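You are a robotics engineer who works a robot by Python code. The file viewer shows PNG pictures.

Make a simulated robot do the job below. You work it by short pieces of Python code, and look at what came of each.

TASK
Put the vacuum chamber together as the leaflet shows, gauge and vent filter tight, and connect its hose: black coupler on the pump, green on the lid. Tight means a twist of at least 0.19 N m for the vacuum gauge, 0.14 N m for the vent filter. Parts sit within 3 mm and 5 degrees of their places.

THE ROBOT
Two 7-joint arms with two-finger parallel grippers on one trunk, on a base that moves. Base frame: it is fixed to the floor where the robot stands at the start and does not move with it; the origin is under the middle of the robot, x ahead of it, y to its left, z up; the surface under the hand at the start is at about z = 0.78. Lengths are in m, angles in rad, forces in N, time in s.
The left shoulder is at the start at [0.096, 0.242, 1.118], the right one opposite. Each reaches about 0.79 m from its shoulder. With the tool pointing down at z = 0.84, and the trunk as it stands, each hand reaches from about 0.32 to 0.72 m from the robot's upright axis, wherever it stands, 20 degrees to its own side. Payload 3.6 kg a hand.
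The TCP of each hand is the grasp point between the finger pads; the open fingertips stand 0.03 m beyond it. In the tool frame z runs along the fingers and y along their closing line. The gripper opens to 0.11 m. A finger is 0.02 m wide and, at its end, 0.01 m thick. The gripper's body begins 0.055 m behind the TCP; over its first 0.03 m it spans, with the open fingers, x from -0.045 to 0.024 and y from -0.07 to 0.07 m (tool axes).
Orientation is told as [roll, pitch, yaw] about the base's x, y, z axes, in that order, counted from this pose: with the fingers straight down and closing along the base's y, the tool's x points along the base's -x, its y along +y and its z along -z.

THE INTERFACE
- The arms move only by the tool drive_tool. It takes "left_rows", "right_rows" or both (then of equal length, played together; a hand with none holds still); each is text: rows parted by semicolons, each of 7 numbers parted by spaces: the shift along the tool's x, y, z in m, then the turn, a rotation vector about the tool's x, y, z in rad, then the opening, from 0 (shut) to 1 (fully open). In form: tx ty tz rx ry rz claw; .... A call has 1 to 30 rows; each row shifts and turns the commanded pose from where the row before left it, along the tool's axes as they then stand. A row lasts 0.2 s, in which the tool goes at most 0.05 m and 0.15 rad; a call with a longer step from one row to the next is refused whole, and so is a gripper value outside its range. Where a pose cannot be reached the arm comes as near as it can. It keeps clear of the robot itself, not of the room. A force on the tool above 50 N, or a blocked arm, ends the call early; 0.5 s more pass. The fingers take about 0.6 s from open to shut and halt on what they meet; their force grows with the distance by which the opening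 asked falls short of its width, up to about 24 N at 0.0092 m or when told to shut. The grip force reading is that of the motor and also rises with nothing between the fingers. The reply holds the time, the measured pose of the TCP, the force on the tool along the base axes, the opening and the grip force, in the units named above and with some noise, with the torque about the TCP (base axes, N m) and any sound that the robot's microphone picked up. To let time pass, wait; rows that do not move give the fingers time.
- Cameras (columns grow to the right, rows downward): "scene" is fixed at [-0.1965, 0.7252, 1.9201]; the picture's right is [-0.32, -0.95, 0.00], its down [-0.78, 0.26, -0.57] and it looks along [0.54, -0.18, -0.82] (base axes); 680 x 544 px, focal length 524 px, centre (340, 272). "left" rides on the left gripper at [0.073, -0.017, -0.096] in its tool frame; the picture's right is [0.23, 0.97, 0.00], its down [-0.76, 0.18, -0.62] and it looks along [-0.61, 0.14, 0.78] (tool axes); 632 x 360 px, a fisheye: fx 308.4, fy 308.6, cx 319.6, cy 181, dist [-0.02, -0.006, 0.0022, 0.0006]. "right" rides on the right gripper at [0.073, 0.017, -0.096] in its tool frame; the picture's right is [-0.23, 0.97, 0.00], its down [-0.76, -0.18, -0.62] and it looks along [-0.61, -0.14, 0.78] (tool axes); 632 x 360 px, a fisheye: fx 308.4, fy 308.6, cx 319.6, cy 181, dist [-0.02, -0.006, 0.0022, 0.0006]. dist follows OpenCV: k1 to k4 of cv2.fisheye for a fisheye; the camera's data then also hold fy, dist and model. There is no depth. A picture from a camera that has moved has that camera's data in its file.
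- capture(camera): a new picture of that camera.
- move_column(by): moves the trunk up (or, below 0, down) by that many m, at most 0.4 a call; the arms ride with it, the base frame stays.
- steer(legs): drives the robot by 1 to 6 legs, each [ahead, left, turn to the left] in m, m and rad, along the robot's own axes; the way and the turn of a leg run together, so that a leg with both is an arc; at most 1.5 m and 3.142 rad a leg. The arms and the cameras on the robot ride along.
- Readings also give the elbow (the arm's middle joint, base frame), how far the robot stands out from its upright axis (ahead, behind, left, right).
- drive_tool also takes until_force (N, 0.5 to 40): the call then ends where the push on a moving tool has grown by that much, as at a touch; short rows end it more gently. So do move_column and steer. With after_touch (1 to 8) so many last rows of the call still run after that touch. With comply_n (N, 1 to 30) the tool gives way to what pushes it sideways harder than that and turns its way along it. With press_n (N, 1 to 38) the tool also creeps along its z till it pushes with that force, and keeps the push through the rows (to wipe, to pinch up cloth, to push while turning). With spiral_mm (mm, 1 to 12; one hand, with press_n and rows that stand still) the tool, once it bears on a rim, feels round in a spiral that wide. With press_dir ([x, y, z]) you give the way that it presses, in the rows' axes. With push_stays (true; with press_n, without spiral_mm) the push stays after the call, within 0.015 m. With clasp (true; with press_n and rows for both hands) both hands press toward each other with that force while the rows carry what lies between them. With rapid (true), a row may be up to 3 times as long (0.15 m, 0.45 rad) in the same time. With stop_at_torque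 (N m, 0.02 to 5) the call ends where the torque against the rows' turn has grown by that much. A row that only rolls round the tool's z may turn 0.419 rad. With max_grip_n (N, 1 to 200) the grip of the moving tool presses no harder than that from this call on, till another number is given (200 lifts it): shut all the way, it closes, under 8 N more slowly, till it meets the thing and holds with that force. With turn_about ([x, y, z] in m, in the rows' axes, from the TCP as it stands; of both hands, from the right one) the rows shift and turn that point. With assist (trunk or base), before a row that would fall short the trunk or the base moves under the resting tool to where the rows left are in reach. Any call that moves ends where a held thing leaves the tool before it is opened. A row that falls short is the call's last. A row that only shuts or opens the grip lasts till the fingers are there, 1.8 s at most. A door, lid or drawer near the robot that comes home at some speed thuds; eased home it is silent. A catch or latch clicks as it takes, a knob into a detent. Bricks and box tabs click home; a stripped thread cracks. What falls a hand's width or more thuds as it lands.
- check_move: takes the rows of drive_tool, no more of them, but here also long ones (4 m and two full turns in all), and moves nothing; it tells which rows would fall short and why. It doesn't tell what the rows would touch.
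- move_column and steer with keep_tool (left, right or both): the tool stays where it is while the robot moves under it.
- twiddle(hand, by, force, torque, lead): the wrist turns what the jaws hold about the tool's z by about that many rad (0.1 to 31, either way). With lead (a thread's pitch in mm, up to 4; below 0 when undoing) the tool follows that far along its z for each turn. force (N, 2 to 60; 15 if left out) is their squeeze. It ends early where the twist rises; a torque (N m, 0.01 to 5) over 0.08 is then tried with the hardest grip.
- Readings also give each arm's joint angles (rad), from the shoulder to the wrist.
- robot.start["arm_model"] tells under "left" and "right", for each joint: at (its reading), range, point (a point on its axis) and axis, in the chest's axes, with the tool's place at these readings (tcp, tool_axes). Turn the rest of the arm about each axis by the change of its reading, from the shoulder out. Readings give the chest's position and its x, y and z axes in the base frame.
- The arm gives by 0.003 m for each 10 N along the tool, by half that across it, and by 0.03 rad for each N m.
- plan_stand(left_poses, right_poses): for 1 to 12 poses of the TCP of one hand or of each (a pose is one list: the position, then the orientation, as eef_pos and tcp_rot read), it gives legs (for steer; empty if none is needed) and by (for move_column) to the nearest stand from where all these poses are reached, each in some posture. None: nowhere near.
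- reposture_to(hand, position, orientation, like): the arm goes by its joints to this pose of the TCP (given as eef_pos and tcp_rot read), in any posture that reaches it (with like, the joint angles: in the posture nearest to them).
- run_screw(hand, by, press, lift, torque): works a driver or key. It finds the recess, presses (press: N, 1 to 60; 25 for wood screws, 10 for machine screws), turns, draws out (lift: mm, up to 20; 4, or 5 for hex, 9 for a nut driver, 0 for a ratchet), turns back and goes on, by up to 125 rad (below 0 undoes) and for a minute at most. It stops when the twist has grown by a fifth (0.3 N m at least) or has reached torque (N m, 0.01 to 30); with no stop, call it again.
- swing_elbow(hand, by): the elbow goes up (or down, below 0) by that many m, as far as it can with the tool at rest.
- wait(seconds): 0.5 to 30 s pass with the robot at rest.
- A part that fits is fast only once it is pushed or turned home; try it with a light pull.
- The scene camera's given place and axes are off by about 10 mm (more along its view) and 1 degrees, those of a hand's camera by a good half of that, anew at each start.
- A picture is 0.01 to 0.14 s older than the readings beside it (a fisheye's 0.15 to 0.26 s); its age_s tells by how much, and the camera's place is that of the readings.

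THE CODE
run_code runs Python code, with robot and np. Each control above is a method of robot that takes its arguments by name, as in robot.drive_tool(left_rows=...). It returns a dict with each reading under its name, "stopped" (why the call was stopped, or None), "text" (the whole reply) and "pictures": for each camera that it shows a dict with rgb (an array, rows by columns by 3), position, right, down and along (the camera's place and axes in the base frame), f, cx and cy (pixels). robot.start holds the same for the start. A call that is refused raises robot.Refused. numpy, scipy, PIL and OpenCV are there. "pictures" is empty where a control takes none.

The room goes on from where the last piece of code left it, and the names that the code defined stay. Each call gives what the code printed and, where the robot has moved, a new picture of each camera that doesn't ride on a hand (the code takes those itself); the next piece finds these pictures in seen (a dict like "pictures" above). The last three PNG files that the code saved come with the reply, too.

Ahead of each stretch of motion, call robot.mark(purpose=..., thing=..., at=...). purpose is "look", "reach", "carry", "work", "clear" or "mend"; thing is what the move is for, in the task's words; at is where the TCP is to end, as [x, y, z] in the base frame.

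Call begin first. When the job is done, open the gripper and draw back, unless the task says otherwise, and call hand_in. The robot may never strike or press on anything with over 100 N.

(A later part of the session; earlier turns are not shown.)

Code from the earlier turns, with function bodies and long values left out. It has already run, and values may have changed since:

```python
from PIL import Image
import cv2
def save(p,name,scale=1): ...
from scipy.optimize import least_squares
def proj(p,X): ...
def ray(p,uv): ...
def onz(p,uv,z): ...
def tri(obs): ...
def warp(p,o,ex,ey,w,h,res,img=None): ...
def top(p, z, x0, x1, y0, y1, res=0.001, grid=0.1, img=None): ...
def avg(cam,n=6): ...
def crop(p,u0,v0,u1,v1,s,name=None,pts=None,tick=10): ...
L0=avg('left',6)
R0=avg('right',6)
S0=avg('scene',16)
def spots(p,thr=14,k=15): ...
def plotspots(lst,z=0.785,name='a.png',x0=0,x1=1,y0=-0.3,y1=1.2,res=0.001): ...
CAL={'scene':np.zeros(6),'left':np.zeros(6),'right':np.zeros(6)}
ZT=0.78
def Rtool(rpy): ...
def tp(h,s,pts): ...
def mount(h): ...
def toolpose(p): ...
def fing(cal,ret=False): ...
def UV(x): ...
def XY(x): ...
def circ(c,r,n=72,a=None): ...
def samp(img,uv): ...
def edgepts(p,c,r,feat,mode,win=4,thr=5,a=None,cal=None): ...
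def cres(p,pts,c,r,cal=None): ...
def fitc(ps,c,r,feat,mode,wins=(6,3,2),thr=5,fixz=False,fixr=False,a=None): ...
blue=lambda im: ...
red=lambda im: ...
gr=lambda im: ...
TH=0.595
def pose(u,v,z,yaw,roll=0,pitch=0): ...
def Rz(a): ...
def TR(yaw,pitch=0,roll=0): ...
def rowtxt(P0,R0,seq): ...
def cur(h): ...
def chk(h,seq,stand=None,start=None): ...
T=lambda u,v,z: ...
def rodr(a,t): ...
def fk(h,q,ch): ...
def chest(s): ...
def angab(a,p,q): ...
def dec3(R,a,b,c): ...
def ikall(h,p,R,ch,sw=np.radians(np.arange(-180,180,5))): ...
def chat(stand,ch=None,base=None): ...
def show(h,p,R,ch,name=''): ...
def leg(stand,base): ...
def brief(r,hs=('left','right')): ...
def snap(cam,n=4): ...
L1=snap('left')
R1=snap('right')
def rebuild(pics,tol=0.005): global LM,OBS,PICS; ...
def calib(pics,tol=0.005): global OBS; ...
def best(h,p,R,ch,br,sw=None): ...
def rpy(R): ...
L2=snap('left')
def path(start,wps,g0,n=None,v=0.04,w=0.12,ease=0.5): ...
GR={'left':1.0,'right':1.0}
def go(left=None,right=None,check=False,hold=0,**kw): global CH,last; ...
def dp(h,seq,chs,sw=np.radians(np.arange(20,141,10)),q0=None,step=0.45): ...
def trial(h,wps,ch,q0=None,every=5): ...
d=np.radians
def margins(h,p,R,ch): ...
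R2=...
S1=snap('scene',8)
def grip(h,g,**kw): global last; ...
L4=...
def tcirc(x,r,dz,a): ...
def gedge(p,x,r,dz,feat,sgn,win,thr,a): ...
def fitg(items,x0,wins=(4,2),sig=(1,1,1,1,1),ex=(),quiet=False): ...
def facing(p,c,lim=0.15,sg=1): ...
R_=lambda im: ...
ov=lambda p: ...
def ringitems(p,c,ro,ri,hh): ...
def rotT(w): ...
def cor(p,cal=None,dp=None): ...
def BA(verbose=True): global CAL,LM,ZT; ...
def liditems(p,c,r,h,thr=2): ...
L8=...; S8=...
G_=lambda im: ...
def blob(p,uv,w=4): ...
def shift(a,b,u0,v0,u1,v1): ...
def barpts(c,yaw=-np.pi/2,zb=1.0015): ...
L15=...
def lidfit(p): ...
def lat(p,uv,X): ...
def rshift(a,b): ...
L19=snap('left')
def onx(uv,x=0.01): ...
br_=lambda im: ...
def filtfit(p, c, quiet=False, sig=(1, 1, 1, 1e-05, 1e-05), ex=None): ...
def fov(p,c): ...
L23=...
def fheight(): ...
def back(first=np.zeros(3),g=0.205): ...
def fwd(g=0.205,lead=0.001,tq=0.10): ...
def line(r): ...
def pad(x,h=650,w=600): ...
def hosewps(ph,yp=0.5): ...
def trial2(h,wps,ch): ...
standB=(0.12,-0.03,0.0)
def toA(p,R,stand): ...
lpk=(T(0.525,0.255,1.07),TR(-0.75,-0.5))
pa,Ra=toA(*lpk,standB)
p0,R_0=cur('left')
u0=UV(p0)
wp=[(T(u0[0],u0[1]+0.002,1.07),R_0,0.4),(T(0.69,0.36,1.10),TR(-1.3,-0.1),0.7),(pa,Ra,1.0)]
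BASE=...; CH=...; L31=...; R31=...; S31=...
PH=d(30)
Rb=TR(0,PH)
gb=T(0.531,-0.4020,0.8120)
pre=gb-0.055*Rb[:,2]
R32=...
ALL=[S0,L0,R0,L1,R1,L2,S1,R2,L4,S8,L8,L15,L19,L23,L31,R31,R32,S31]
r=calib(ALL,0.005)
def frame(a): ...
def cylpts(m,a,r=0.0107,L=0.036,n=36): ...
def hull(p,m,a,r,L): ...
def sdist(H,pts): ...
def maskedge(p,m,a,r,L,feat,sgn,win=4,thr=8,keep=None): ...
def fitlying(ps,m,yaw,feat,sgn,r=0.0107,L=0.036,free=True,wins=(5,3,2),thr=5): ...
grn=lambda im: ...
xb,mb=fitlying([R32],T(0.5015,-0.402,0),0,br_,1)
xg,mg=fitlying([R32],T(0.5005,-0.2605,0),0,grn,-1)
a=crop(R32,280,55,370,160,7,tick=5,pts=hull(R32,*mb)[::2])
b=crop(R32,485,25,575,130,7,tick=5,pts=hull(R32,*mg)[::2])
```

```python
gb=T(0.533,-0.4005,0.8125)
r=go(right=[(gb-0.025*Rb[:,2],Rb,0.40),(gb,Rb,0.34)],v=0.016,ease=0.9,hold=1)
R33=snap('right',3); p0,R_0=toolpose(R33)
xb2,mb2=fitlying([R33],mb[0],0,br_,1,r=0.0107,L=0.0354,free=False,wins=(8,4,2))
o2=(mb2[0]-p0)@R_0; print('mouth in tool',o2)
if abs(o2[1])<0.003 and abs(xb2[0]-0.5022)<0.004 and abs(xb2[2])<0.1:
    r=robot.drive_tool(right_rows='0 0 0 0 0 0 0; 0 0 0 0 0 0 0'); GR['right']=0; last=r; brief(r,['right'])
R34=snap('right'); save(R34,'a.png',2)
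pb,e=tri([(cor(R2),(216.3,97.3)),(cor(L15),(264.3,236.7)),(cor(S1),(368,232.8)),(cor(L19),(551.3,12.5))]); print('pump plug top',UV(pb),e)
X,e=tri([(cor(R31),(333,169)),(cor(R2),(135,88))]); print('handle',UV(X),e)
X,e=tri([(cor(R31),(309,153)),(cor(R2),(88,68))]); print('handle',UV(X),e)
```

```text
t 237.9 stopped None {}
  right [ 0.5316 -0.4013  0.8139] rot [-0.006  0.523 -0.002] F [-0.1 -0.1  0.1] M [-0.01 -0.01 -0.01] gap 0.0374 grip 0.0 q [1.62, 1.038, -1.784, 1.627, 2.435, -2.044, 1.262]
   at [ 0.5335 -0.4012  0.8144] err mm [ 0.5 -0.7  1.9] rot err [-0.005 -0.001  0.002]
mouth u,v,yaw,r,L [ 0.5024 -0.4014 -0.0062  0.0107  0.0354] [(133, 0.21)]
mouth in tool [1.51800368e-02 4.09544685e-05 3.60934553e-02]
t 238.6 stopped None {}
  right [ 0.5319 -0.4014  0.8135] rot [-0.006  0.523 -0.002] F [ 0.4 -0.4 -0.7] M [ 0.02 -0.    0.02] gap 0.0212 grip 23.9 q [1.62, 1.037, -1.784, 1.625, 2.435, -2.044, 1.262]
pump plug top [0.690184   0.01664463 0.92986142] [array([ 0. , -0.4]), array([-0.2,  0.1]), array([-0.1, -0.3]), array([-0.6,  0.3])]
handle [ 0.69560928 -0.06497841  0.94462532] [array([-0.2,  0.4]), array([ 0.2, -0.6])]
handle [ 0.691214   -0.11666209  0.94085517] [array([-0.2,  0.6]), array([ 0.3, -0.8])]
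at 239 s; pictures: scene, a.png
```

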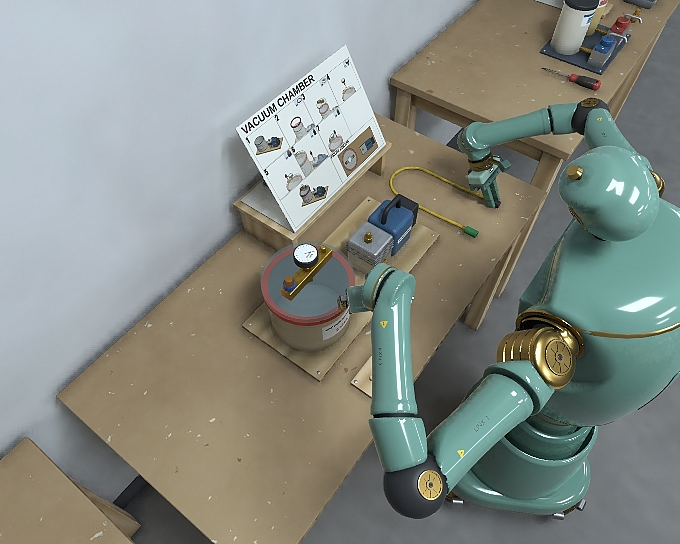

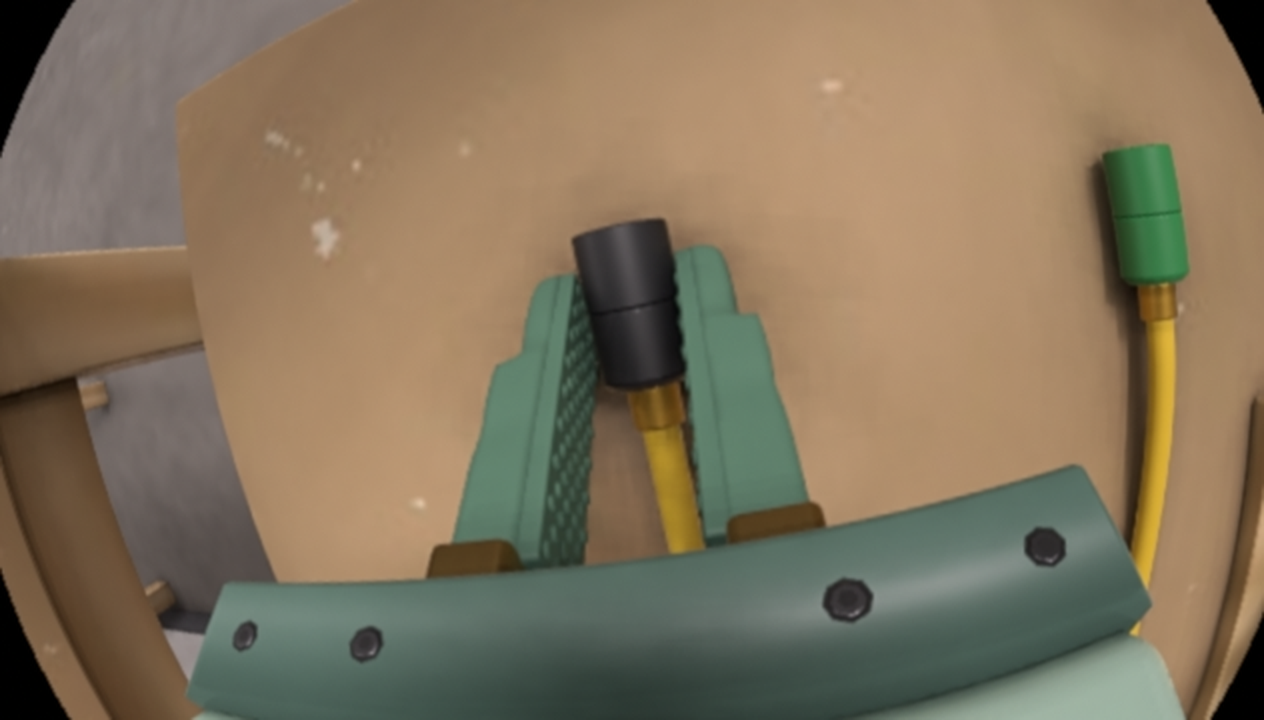

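```python
p0,R_0=toolpose(R34)
xb2,mb2=fitlying([R34],mb[0],0,br_,1,r=0.0107,L=0.0354,free=False,wins=(4,2)); mo=(mb2[0]-p0)@R_0; ao=mb2[1]@R_0; print(mo,ao)
Rp=TR(0.25,-d(60)); hovb=pb+[0,0,0.014]-Rp@mo; print(UV(hovb))
wp=[(T(0.535,-0.40,0.85),TR(0,d(25)),0),(T(0.555,-0.34,0.96),TR(0.1,-d(10)),0),(T(0.60,-0.20,1.015),TR(0.18,-d(42)),0)]
go(right=wp+[(T(0.65,-0.03,1.01),Rp,0),(hovb,Rp,0),(hovb-[0,0,0.03],Rp,0)],check=True)
robot.mark(purpose='carry',thing='black coupler onto the pump',at=[float(x) for x in hovb-[0,0,0.03]])
r=go(right=wp,v=0.03,w=0.11,ease=0.5)
if r:
    S35=snap('scene'); crop(S35,320,100,580,290,5,'a.png',tick=20); R35=snap('right',2); save(R35,'b.png',2); print(UV(r['right_elbow']))
```

```text
mouth u,v,yaw,r,L [ 0.5031 -0.4017  0.0088  0.0107  0.0354] [(64, 0.17)]
[ 0.01494803 -0.00030067  0.03551512] [ 0.86624908 -0.00655434  0.49956939]
[0.66755044 0.01117565 0.97456435]
21 rows: every row is in reach
t 242.0 stopped None {}
  right [ 0.5995 -0.2009  1.0132] rot [ 0.004 -0.728  0.171] F [ 0.1 -0.3 -0.5] M [-0.06  0.08 -0.02] gap 0.0212 grip 24.4 q [1.876, 0.911, -1.501, 2.402, 1.536, -1.733, 1.88]
   at [ 0.6008 -0.1989  1.0134] err mm [ 0.8  1.1 -1.6] rot err [ 0.     0.004 -0.005]
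[ 0.42271644 -0.50780297  1.1371    ]
at 242 s; pictures: scene, a.png, b.png
```

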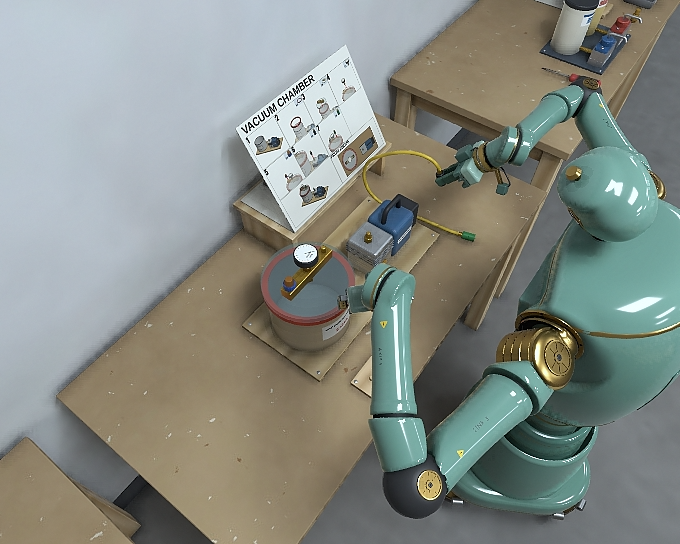

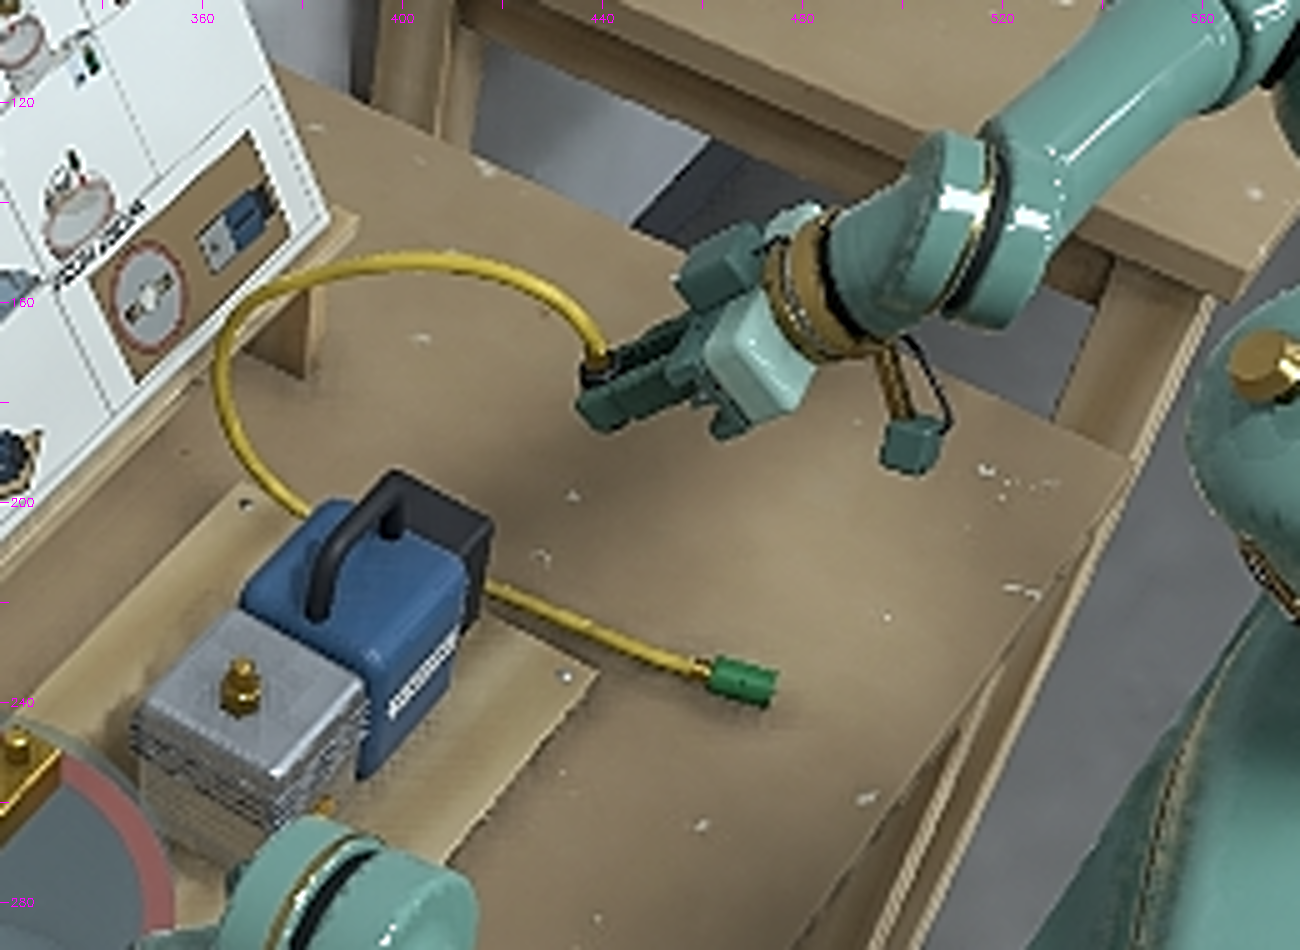

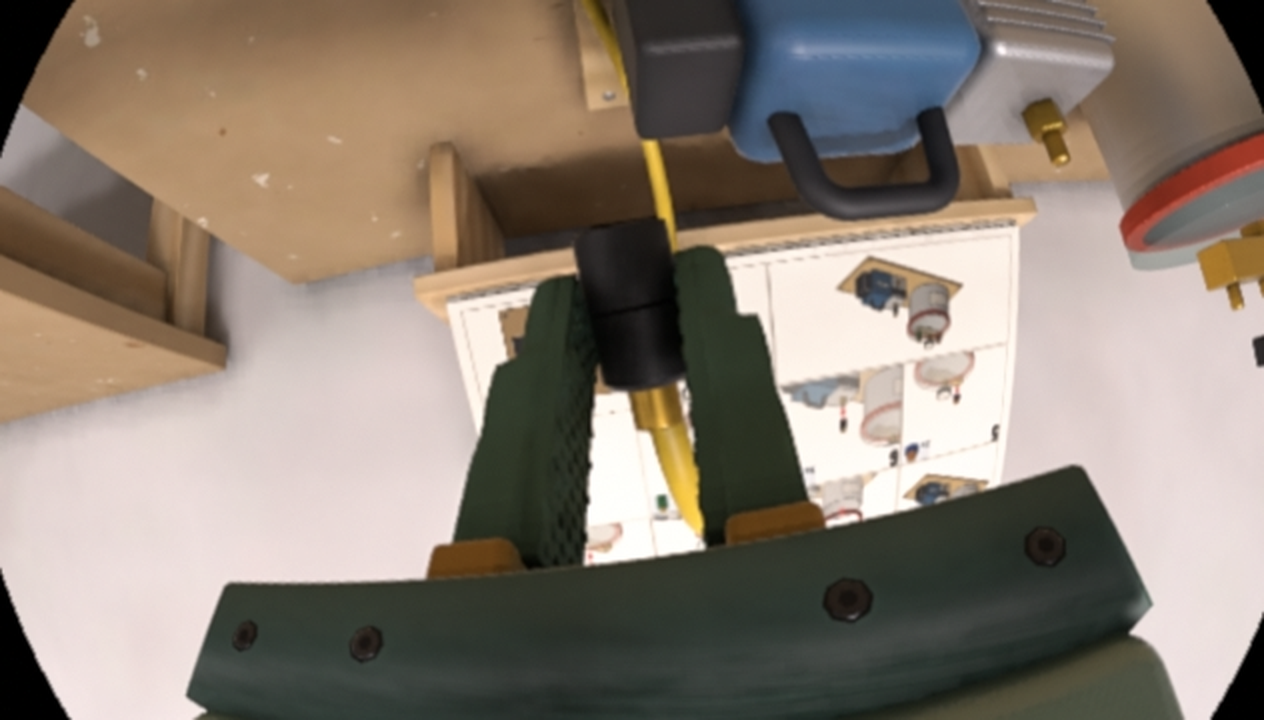

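```python
r=go(right=[(T(0.65,-0.03,1.005),Rp,0),(hovb,Rp,0)],v=0.03,w=0.11,ease=0.9,hold=1)
if r:
    S36=snap('scene'); R36=snap('right'); L36=snap('left'); print(UV(r['right_elbow']))
    crop(S36,320,100,580,290,5,'a.png',tick=20); save(R36,'b.png',2); crop(L36,210,120,300,215,11,'c.png')
```

```text
t 244.7 stopped None {}
  right [0.6661 0.0106 0.9771] rot [-0.003 -1.052  0.25 ] F [0.3 0.6 0. ] M [-0.03  0.06 -0.04] gap 0.0212 grip 24.2 q [1.695, 0.223, -1.63, 1.937, 0.949, -1.758, 2.098]
   at [0.6672 0.0115 0.9766] err mm [-0.3  0.4  2.1] rot err [-0.001 -0.004  0.001]
[ 0.5219808  -0.31778698  1.0893    ]
at 245 s; pictures: scene, a.png, b.png, c.png
```

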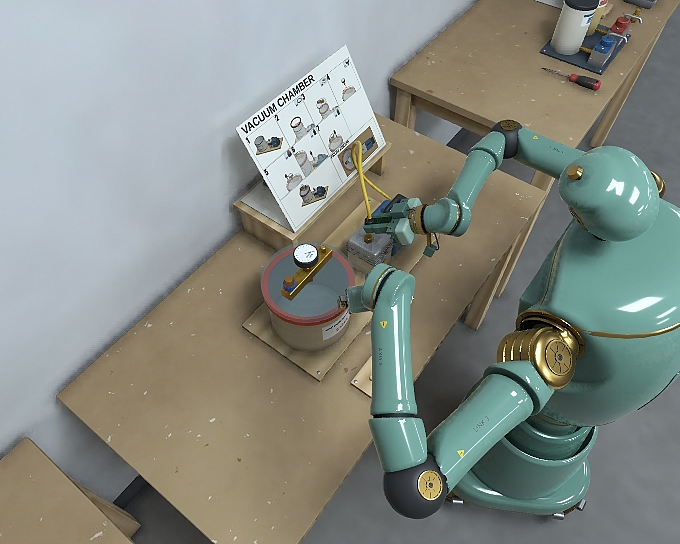

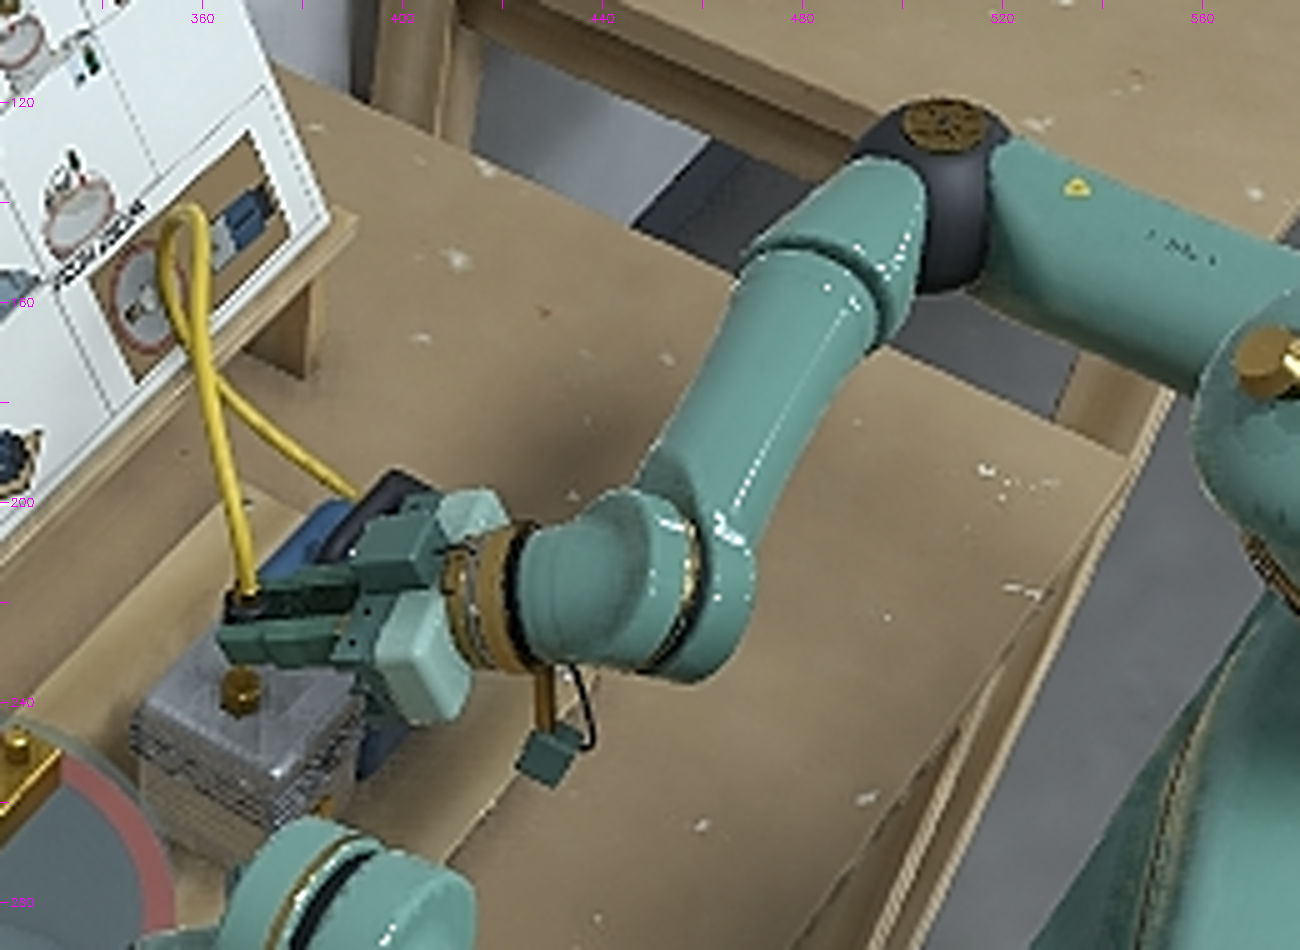

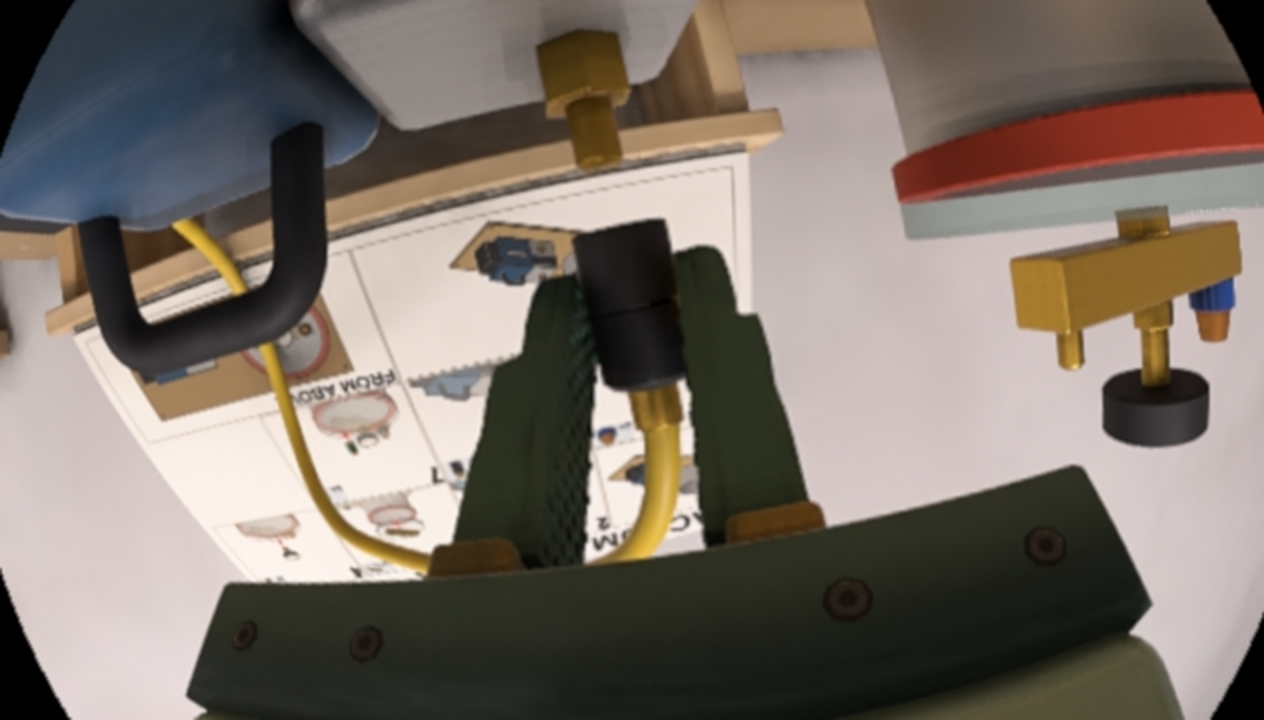

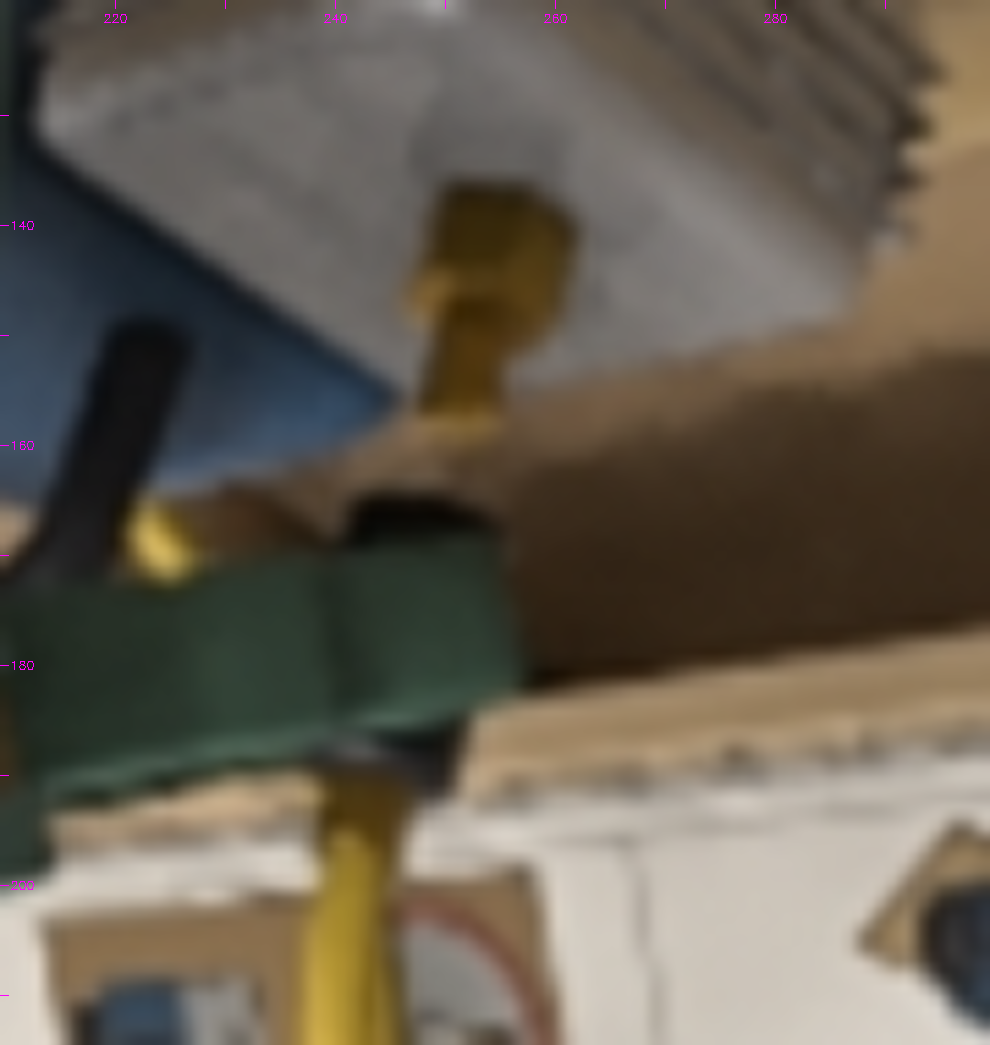

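```python
p0,R_0=toolpose(R36)
mW=p0+R_0@mo; aW=R_0@ao; print('mouth by grip',UV(mW),UV(aW))
def align(Rp_,Lp_,plugR,plugL,mouthR,mouthL,X0):
    out={}
    for nm,(a,b) in dict(plug=(plugR,plugL),mouth=(mouthR,mouthL)).items():
        l1,n1=lat(Rp_,a,X0); l2,n2=lat(Lp_,b,X0); out[nm]=np.linalg.solve([n1[:2],n2[:2]],[l1,l2])
    print({k:np.round(v*1000,1) for k,v in out.items()},'mouth-plug mm',np.round((out['mouth']-out['plug'])*1000,1)); return out['mouth']-out['plug']
pl=np.vstack([circ(pb,0.005,24),circ(pb-[0,0,0.0156],0.0055,24)])
q=dict(R36); q['rgb']=np.clip(R36['rgb']*1.5,0,255).astype(np.uint8)
a=crop(q,260,10,360,220,6,tick=5,pts=proj(cor(R36),np.vstack([pl,cylpts(mW,aW,0.0107,0.0354)])))
q=dict(L36); q['rgb']=np.clip(L36['rgb']*1.5,0,255).astype(np.uint8)
b=crop(q,228,132,268,202,18,tick=5,pts=proj(cor(L36),np.vstack([pl,cylpts(mW,aW,0.0107,0.0354)])))
Image.fromarray(np.hstack([a,b])).save('a.png')
```

```text
mouth by grip [0.69017712 0.01688592 0.94571901] [ 0.00551394 -0.00753831 -0.99995638]
at 245 s; pictures: a.png
```

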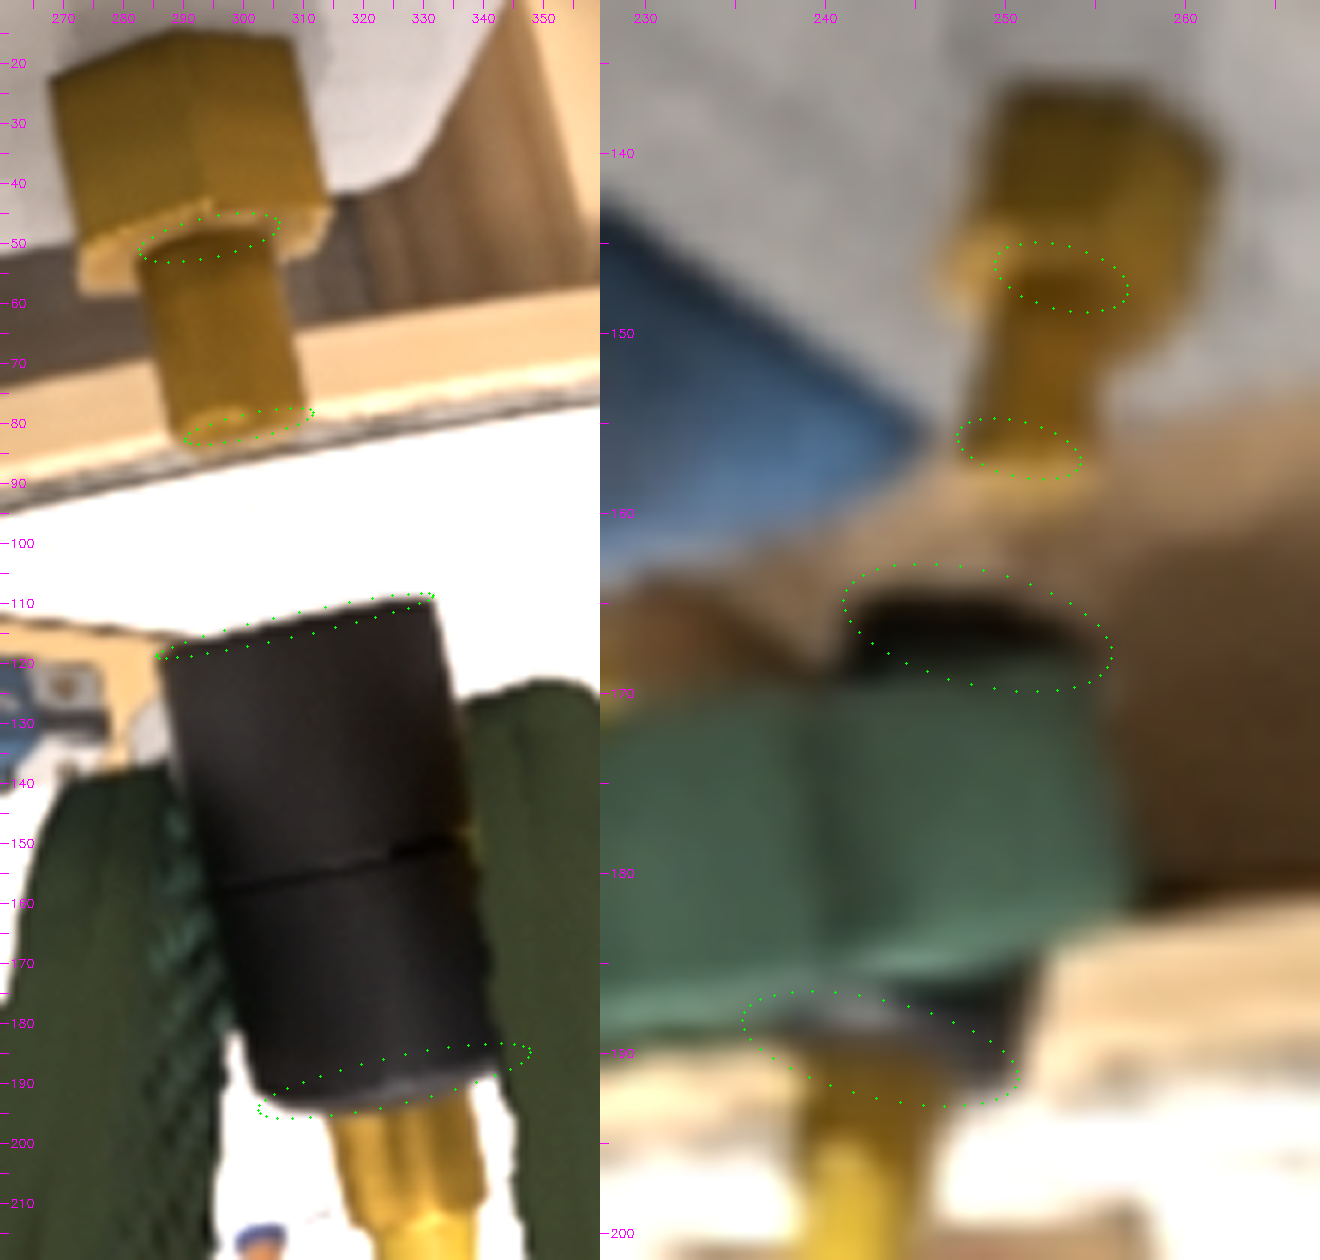

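```python
robot.mark(purpose='work',thing='black coupler: push home on the pump',at=[float(x) for x in p0-[0,0,0.031]])
seq=[(p0+XY([0,-0.0007,-dz]),R_0,0) for dz in (0.005,0.009,0.012,0.015,0.0175,0.020,0.0225,0.025,0.0275,0.030,0.032,0.034,0.036,0.038)]
r=robot.drive_tool(right_rows=rowtxt(p0,R_0,seq),until_force=12); last=r; brief(r,['right']); t=r['text']; print(t[t.find('chest axes'):])
R37=snap('right'); p1,R_1=toolpose(R37); print('mouth',UV(p1+R_1@mo),'down by',p0[2]-p1[2])
q=dict(R37); q['rgb']=np.clip(R37['rgb']*1.5,0,255).astype(np.uint8); crop(q,250,50,380,220,6,'a.png',tick=5)
```

```text
t 247.6 stopped stopped in row 11 (right hand): the force on the tool changed by as much as was asked; the commanded pose now lies on the row's line, as far along as the tool got {}
  right [0.667  0.0105 0.9504] rot [ 0.004 -1.06   0.25 ] F [1.8 2.5 0. ] M [ 0.1  -0.07  0.  ] gap 0.0212 grip 23.6 q [1.649, 0.227, -1.676, 1.927, 0.86, -1.724, 2.115]
chest axes: [[0.8107, 0.5451, -0.2137], [-0.5581, 0.8298, -0.0006], [0.177, 0.1197, 0.9769]]
stopped in row 11 (right hand): the force on the tool changed by as much as was asked; the commanded pose now lies on the row's line, as far along as the tool got
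mouth [0.69047264 0.0161345  0.92090911] down by 0.025024921559228086
at 248 s; pictures: scene, a.png
```

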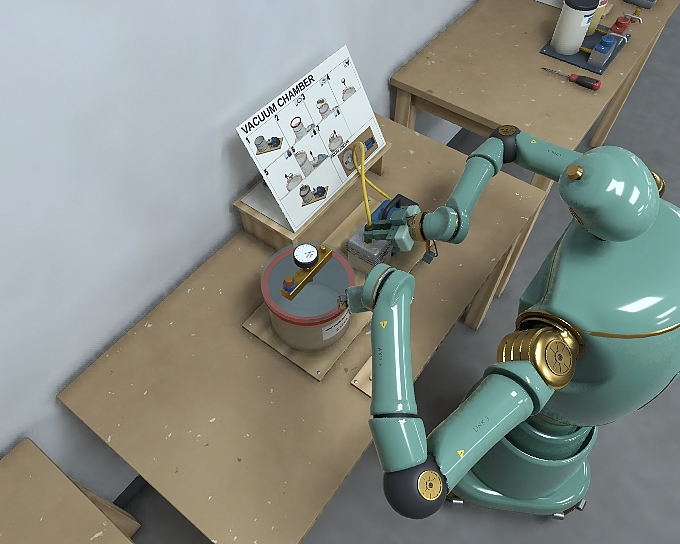

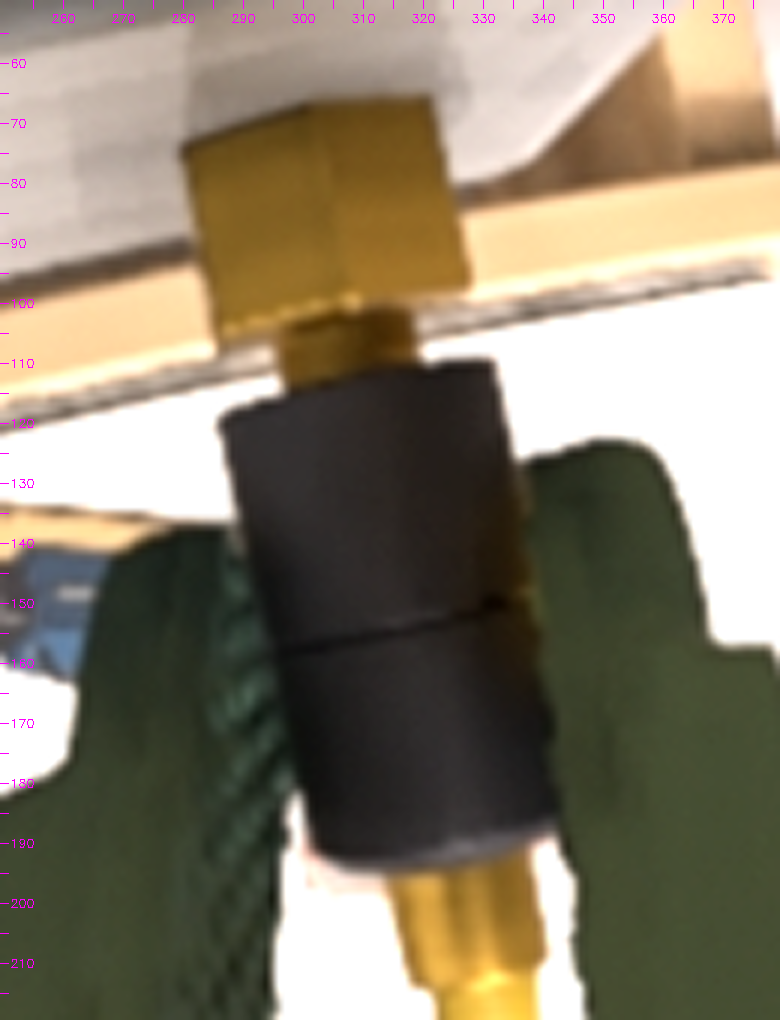

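```python
dn=[float(x) for x in np.array([0,0,-1.])@R_1]
r=robot.drive_tool(right_rows='; '.join(['0 0 0 0 0 0 0']*8),press_n=22,press_dir=dn); last=r; brief(r,['right']); t=r['text']; print(t[t.find('chest axes'):])
R38=snap('right'); p2,R_2=toolpose(R38); print('mouth',UV(p2+R_2@mo),'down by',p0[2]-p2[2])
q=dict(R38); q['rgb']=np.clip(R38['rgb']*1.5,0,255).astype(np.uint8); crop(q,250,50,380,220,6,'a.png',tick=5)
```

```text
t 249.3 stopped None {'heard': 'snap'}
  right [0.6672 0.0092 0.9444] rot [ 1.00e-03 -1.08e+00  2.52e-01] F [ 5.7  3.5 22.5] M [ 0.17 -0.41  0.04] gap 0.0212 grip 24.0 q [1.628, 0.227, -1.686, 1.923, 0.815, -1.717, 2.121]
chest axes: [[0.811, 0.5454, -0.212], [-0.5581, 0.8297, -0.0005], [0.1756, 0.1187, 0.9773]]
heard: snap
mouth [0.69055483 0.01631442 0.91685315] down by 0.02958959180736198
at 249 s; pictures: scene, a.png
```

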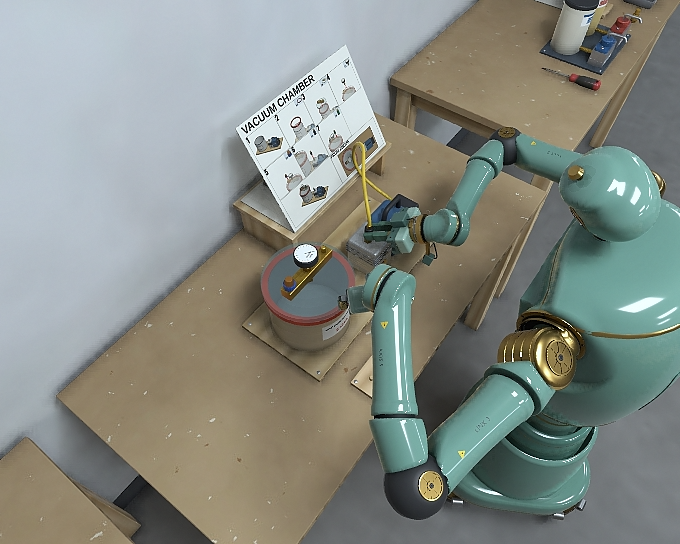

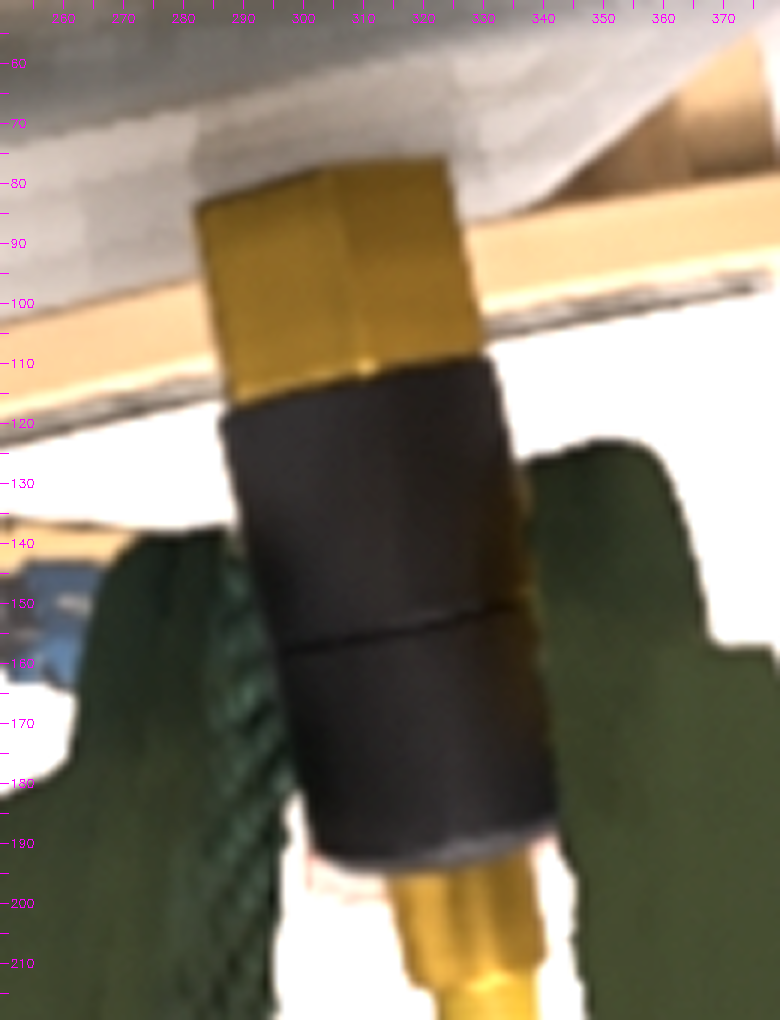

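```python
seq=[(p2+XY([0.0004,0.0003,dz]),R_2,0) for dz in (0.003,0.0058,0.0058,0.0058)]
r=robot.drive_tool(right_rows=rowtxt(p2,R_2,seq)); last=r; brief(r,['right']); print(UV(r['right_mean force']))
R39=snap('right'); L39=snap('left'); S39=snap('scene'); print('mouth',UV(toolpose(R39)[0]+toolpose(R39)[1]@mo))
crop(L39,60,40,320,260,5,'a.png',tick=20); crop(S39,320,120,500,290,6,'b.png',tick=20)
q=dict(R39); q['rgb']=np.clip(R39['rgb']*1.5,0,255).astype(np.uint8); crop(q,250,50,380,220,4,'c.png',tick=5)
```

```text
t 250.2 stopped None {}
  right [0.6675 0.0094 0.9446] rot [ 0.    -1.07   0.251] F [ 3.8  1.1 10.8] M [ 0.14 -0.29 -0.02] gap 0.0212 grip 24.2 q [1.63, 0.223, -1.679, 1.922, 0.833, -1.724, 2.117]
[ 3.71654511  1.97651017 10.58      ]
mouth [0.69065132 0.01608657 0.91606687]
at 250 s; pictures: scene, a.png, b.png, c.png
```

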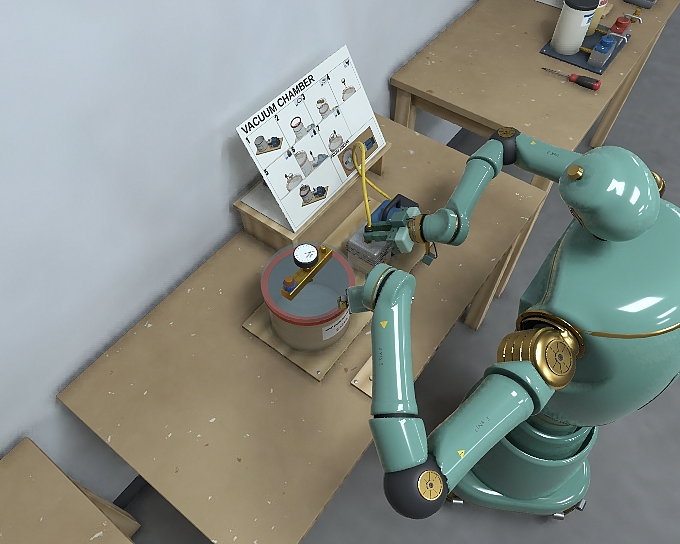

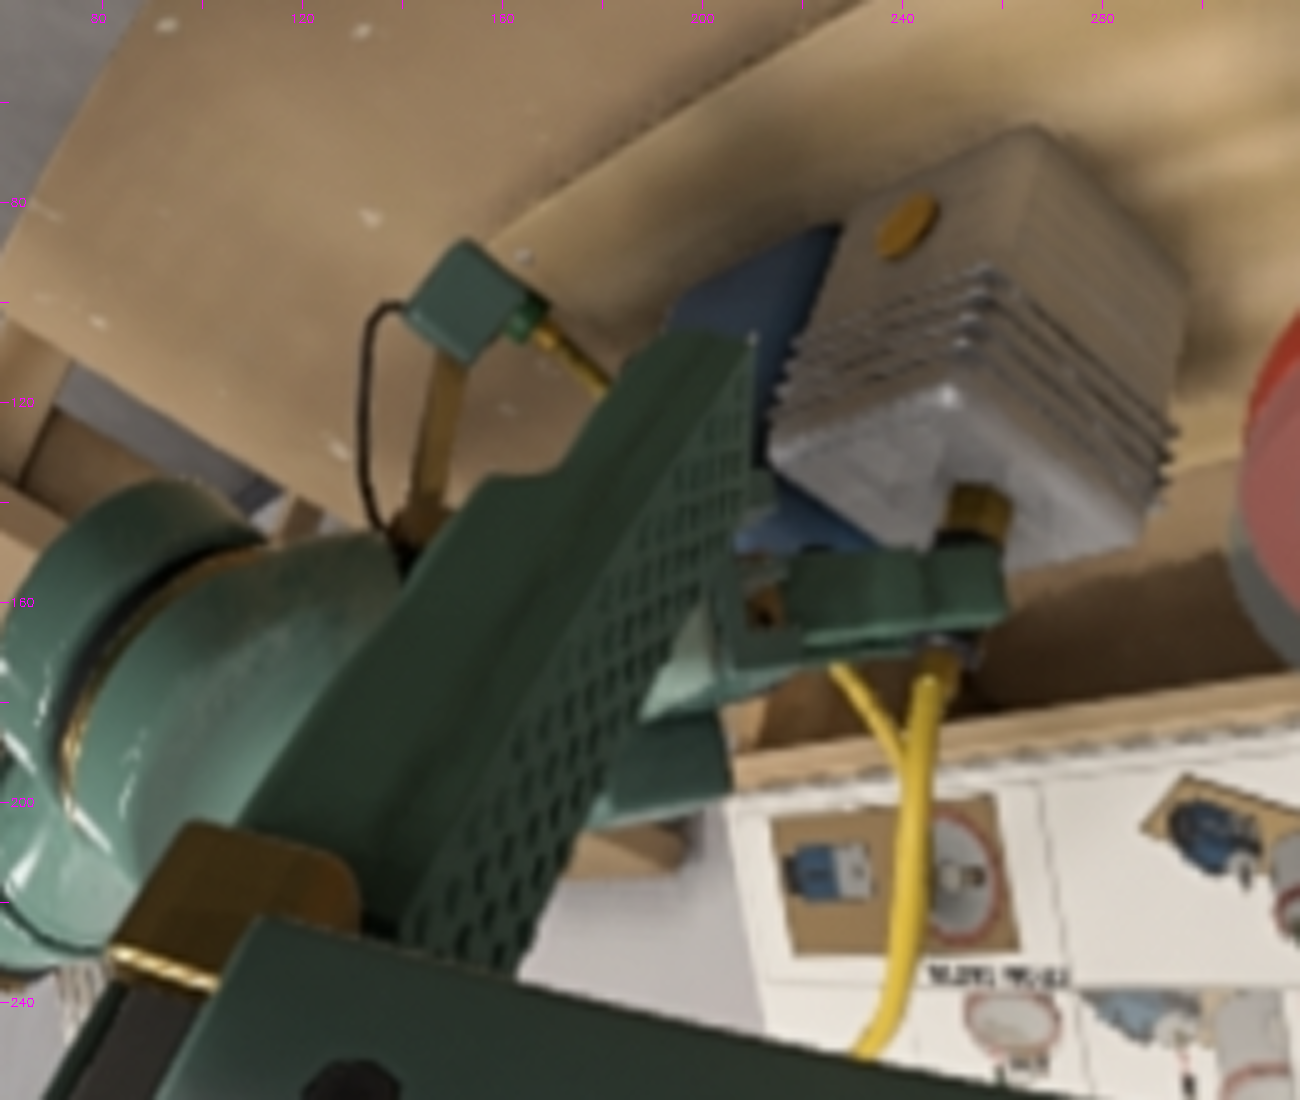

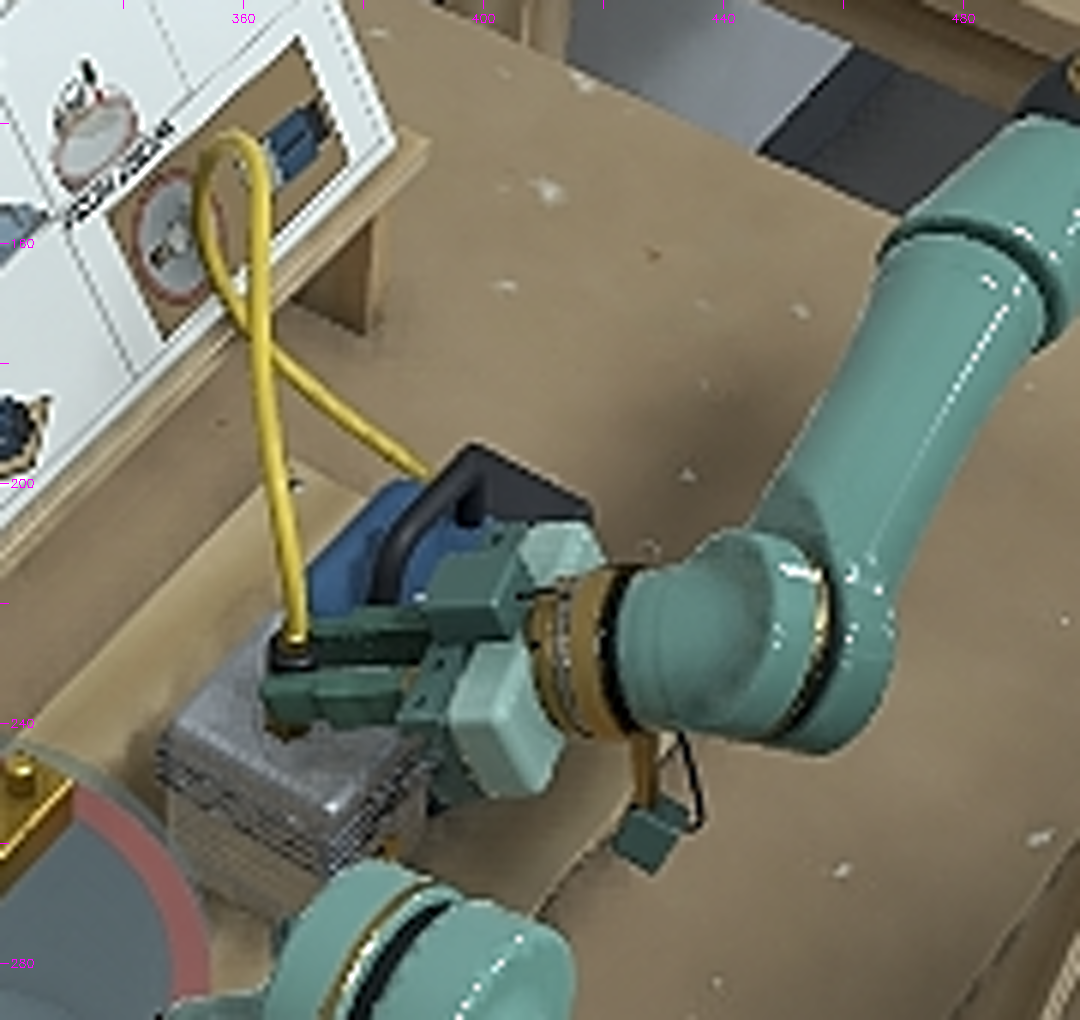

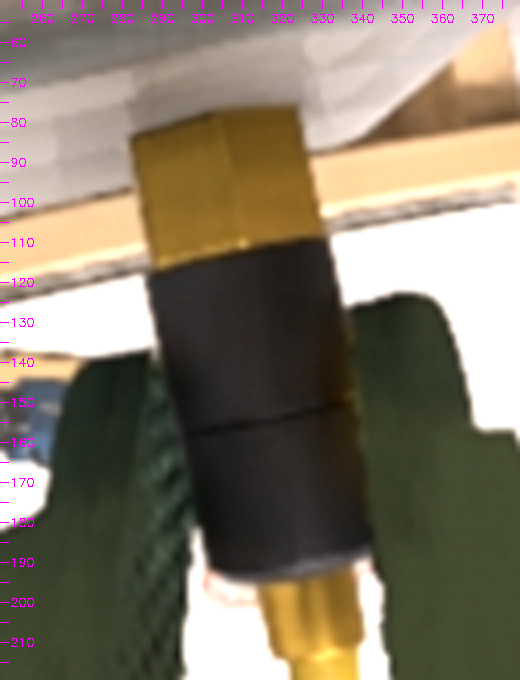

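```python
p2,R_2=toolpose(R39)
seq=[(p2+XY([0.0005,0.0004,dz]),R_2,0) for dz in (0.004,0.0078,0.0078,0.0078)]
r=robot.drive_tool(right_rows=rowtxt(p2,R_2,seq)); last=r; brief(r,['right']); print(UV(r['right_mean force']))
R40=snap('right'); print('mouth',UV(toolpose(R40)[0]+toolpose(R40)[1]@mo), 'hex shift',shift(R39,R40,275,70,340,125))
for n,uv in [('green back',(166,105)),('hose',(181,117)),('screw',(164.2,90.7))]: print(n,UV(onz(cor(L39),uv,ZT+0.0107)[0]))
for n,o in [('cover top front right',[(R31,(310,88)),(S31,(418,203))]),('cover top back right',[(R31,(255,112)),(S31,(398.5,194))])]:
    X,e=tri([(cor(p),uv) for p,uv in o]); print(n,UV(X),e)
print('board corner',UV(onz(cor(S31),(439.3,234.5),ZT+0.01)[0]),UV(onz(cor(R31),(207,97),ZT+0.01)[0]))
```

```text
t 251.1 stopped None {}
  right [0.6677 0.0108 0.9458] rot [ 0.003 -1.049  0.251] F [ 2.9  3.6 -6.4] M [ 0.08  0.02 -0.01] gap 0.0212 grip 23.5 q [1.637, 0.227, -1.669, 1.922, 0.862, -1.721, 2.103]
[ 2.66307464  3.63138176 -5.3       ]
mouth [0.69036259 0.01548429 0.91629552] hex shift [0.46 2.  ]
green back [ 0.63372787 -0.22789491  0.79066915]
hose [ 0.6807696  -0.23338293  0.79066915]
screw [ 0.60207267 -0.18812901  0.79066915]
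cover top front right [ 0.64574329 -0.16508325  0.89968275] [array([-5.1,  5.3]), array([1.9, 2.5])]
cover top back right [ 0.72141736 -0.17823374  0.88560033] [array([ 0.1, -0.1]), array([-0., -0.])]
board corner [ 0.58543001 -0.19763405  0.78996915] [ 0.83061257 -0.19769116  0.78996915]
at 251 s; pictures: scene
```

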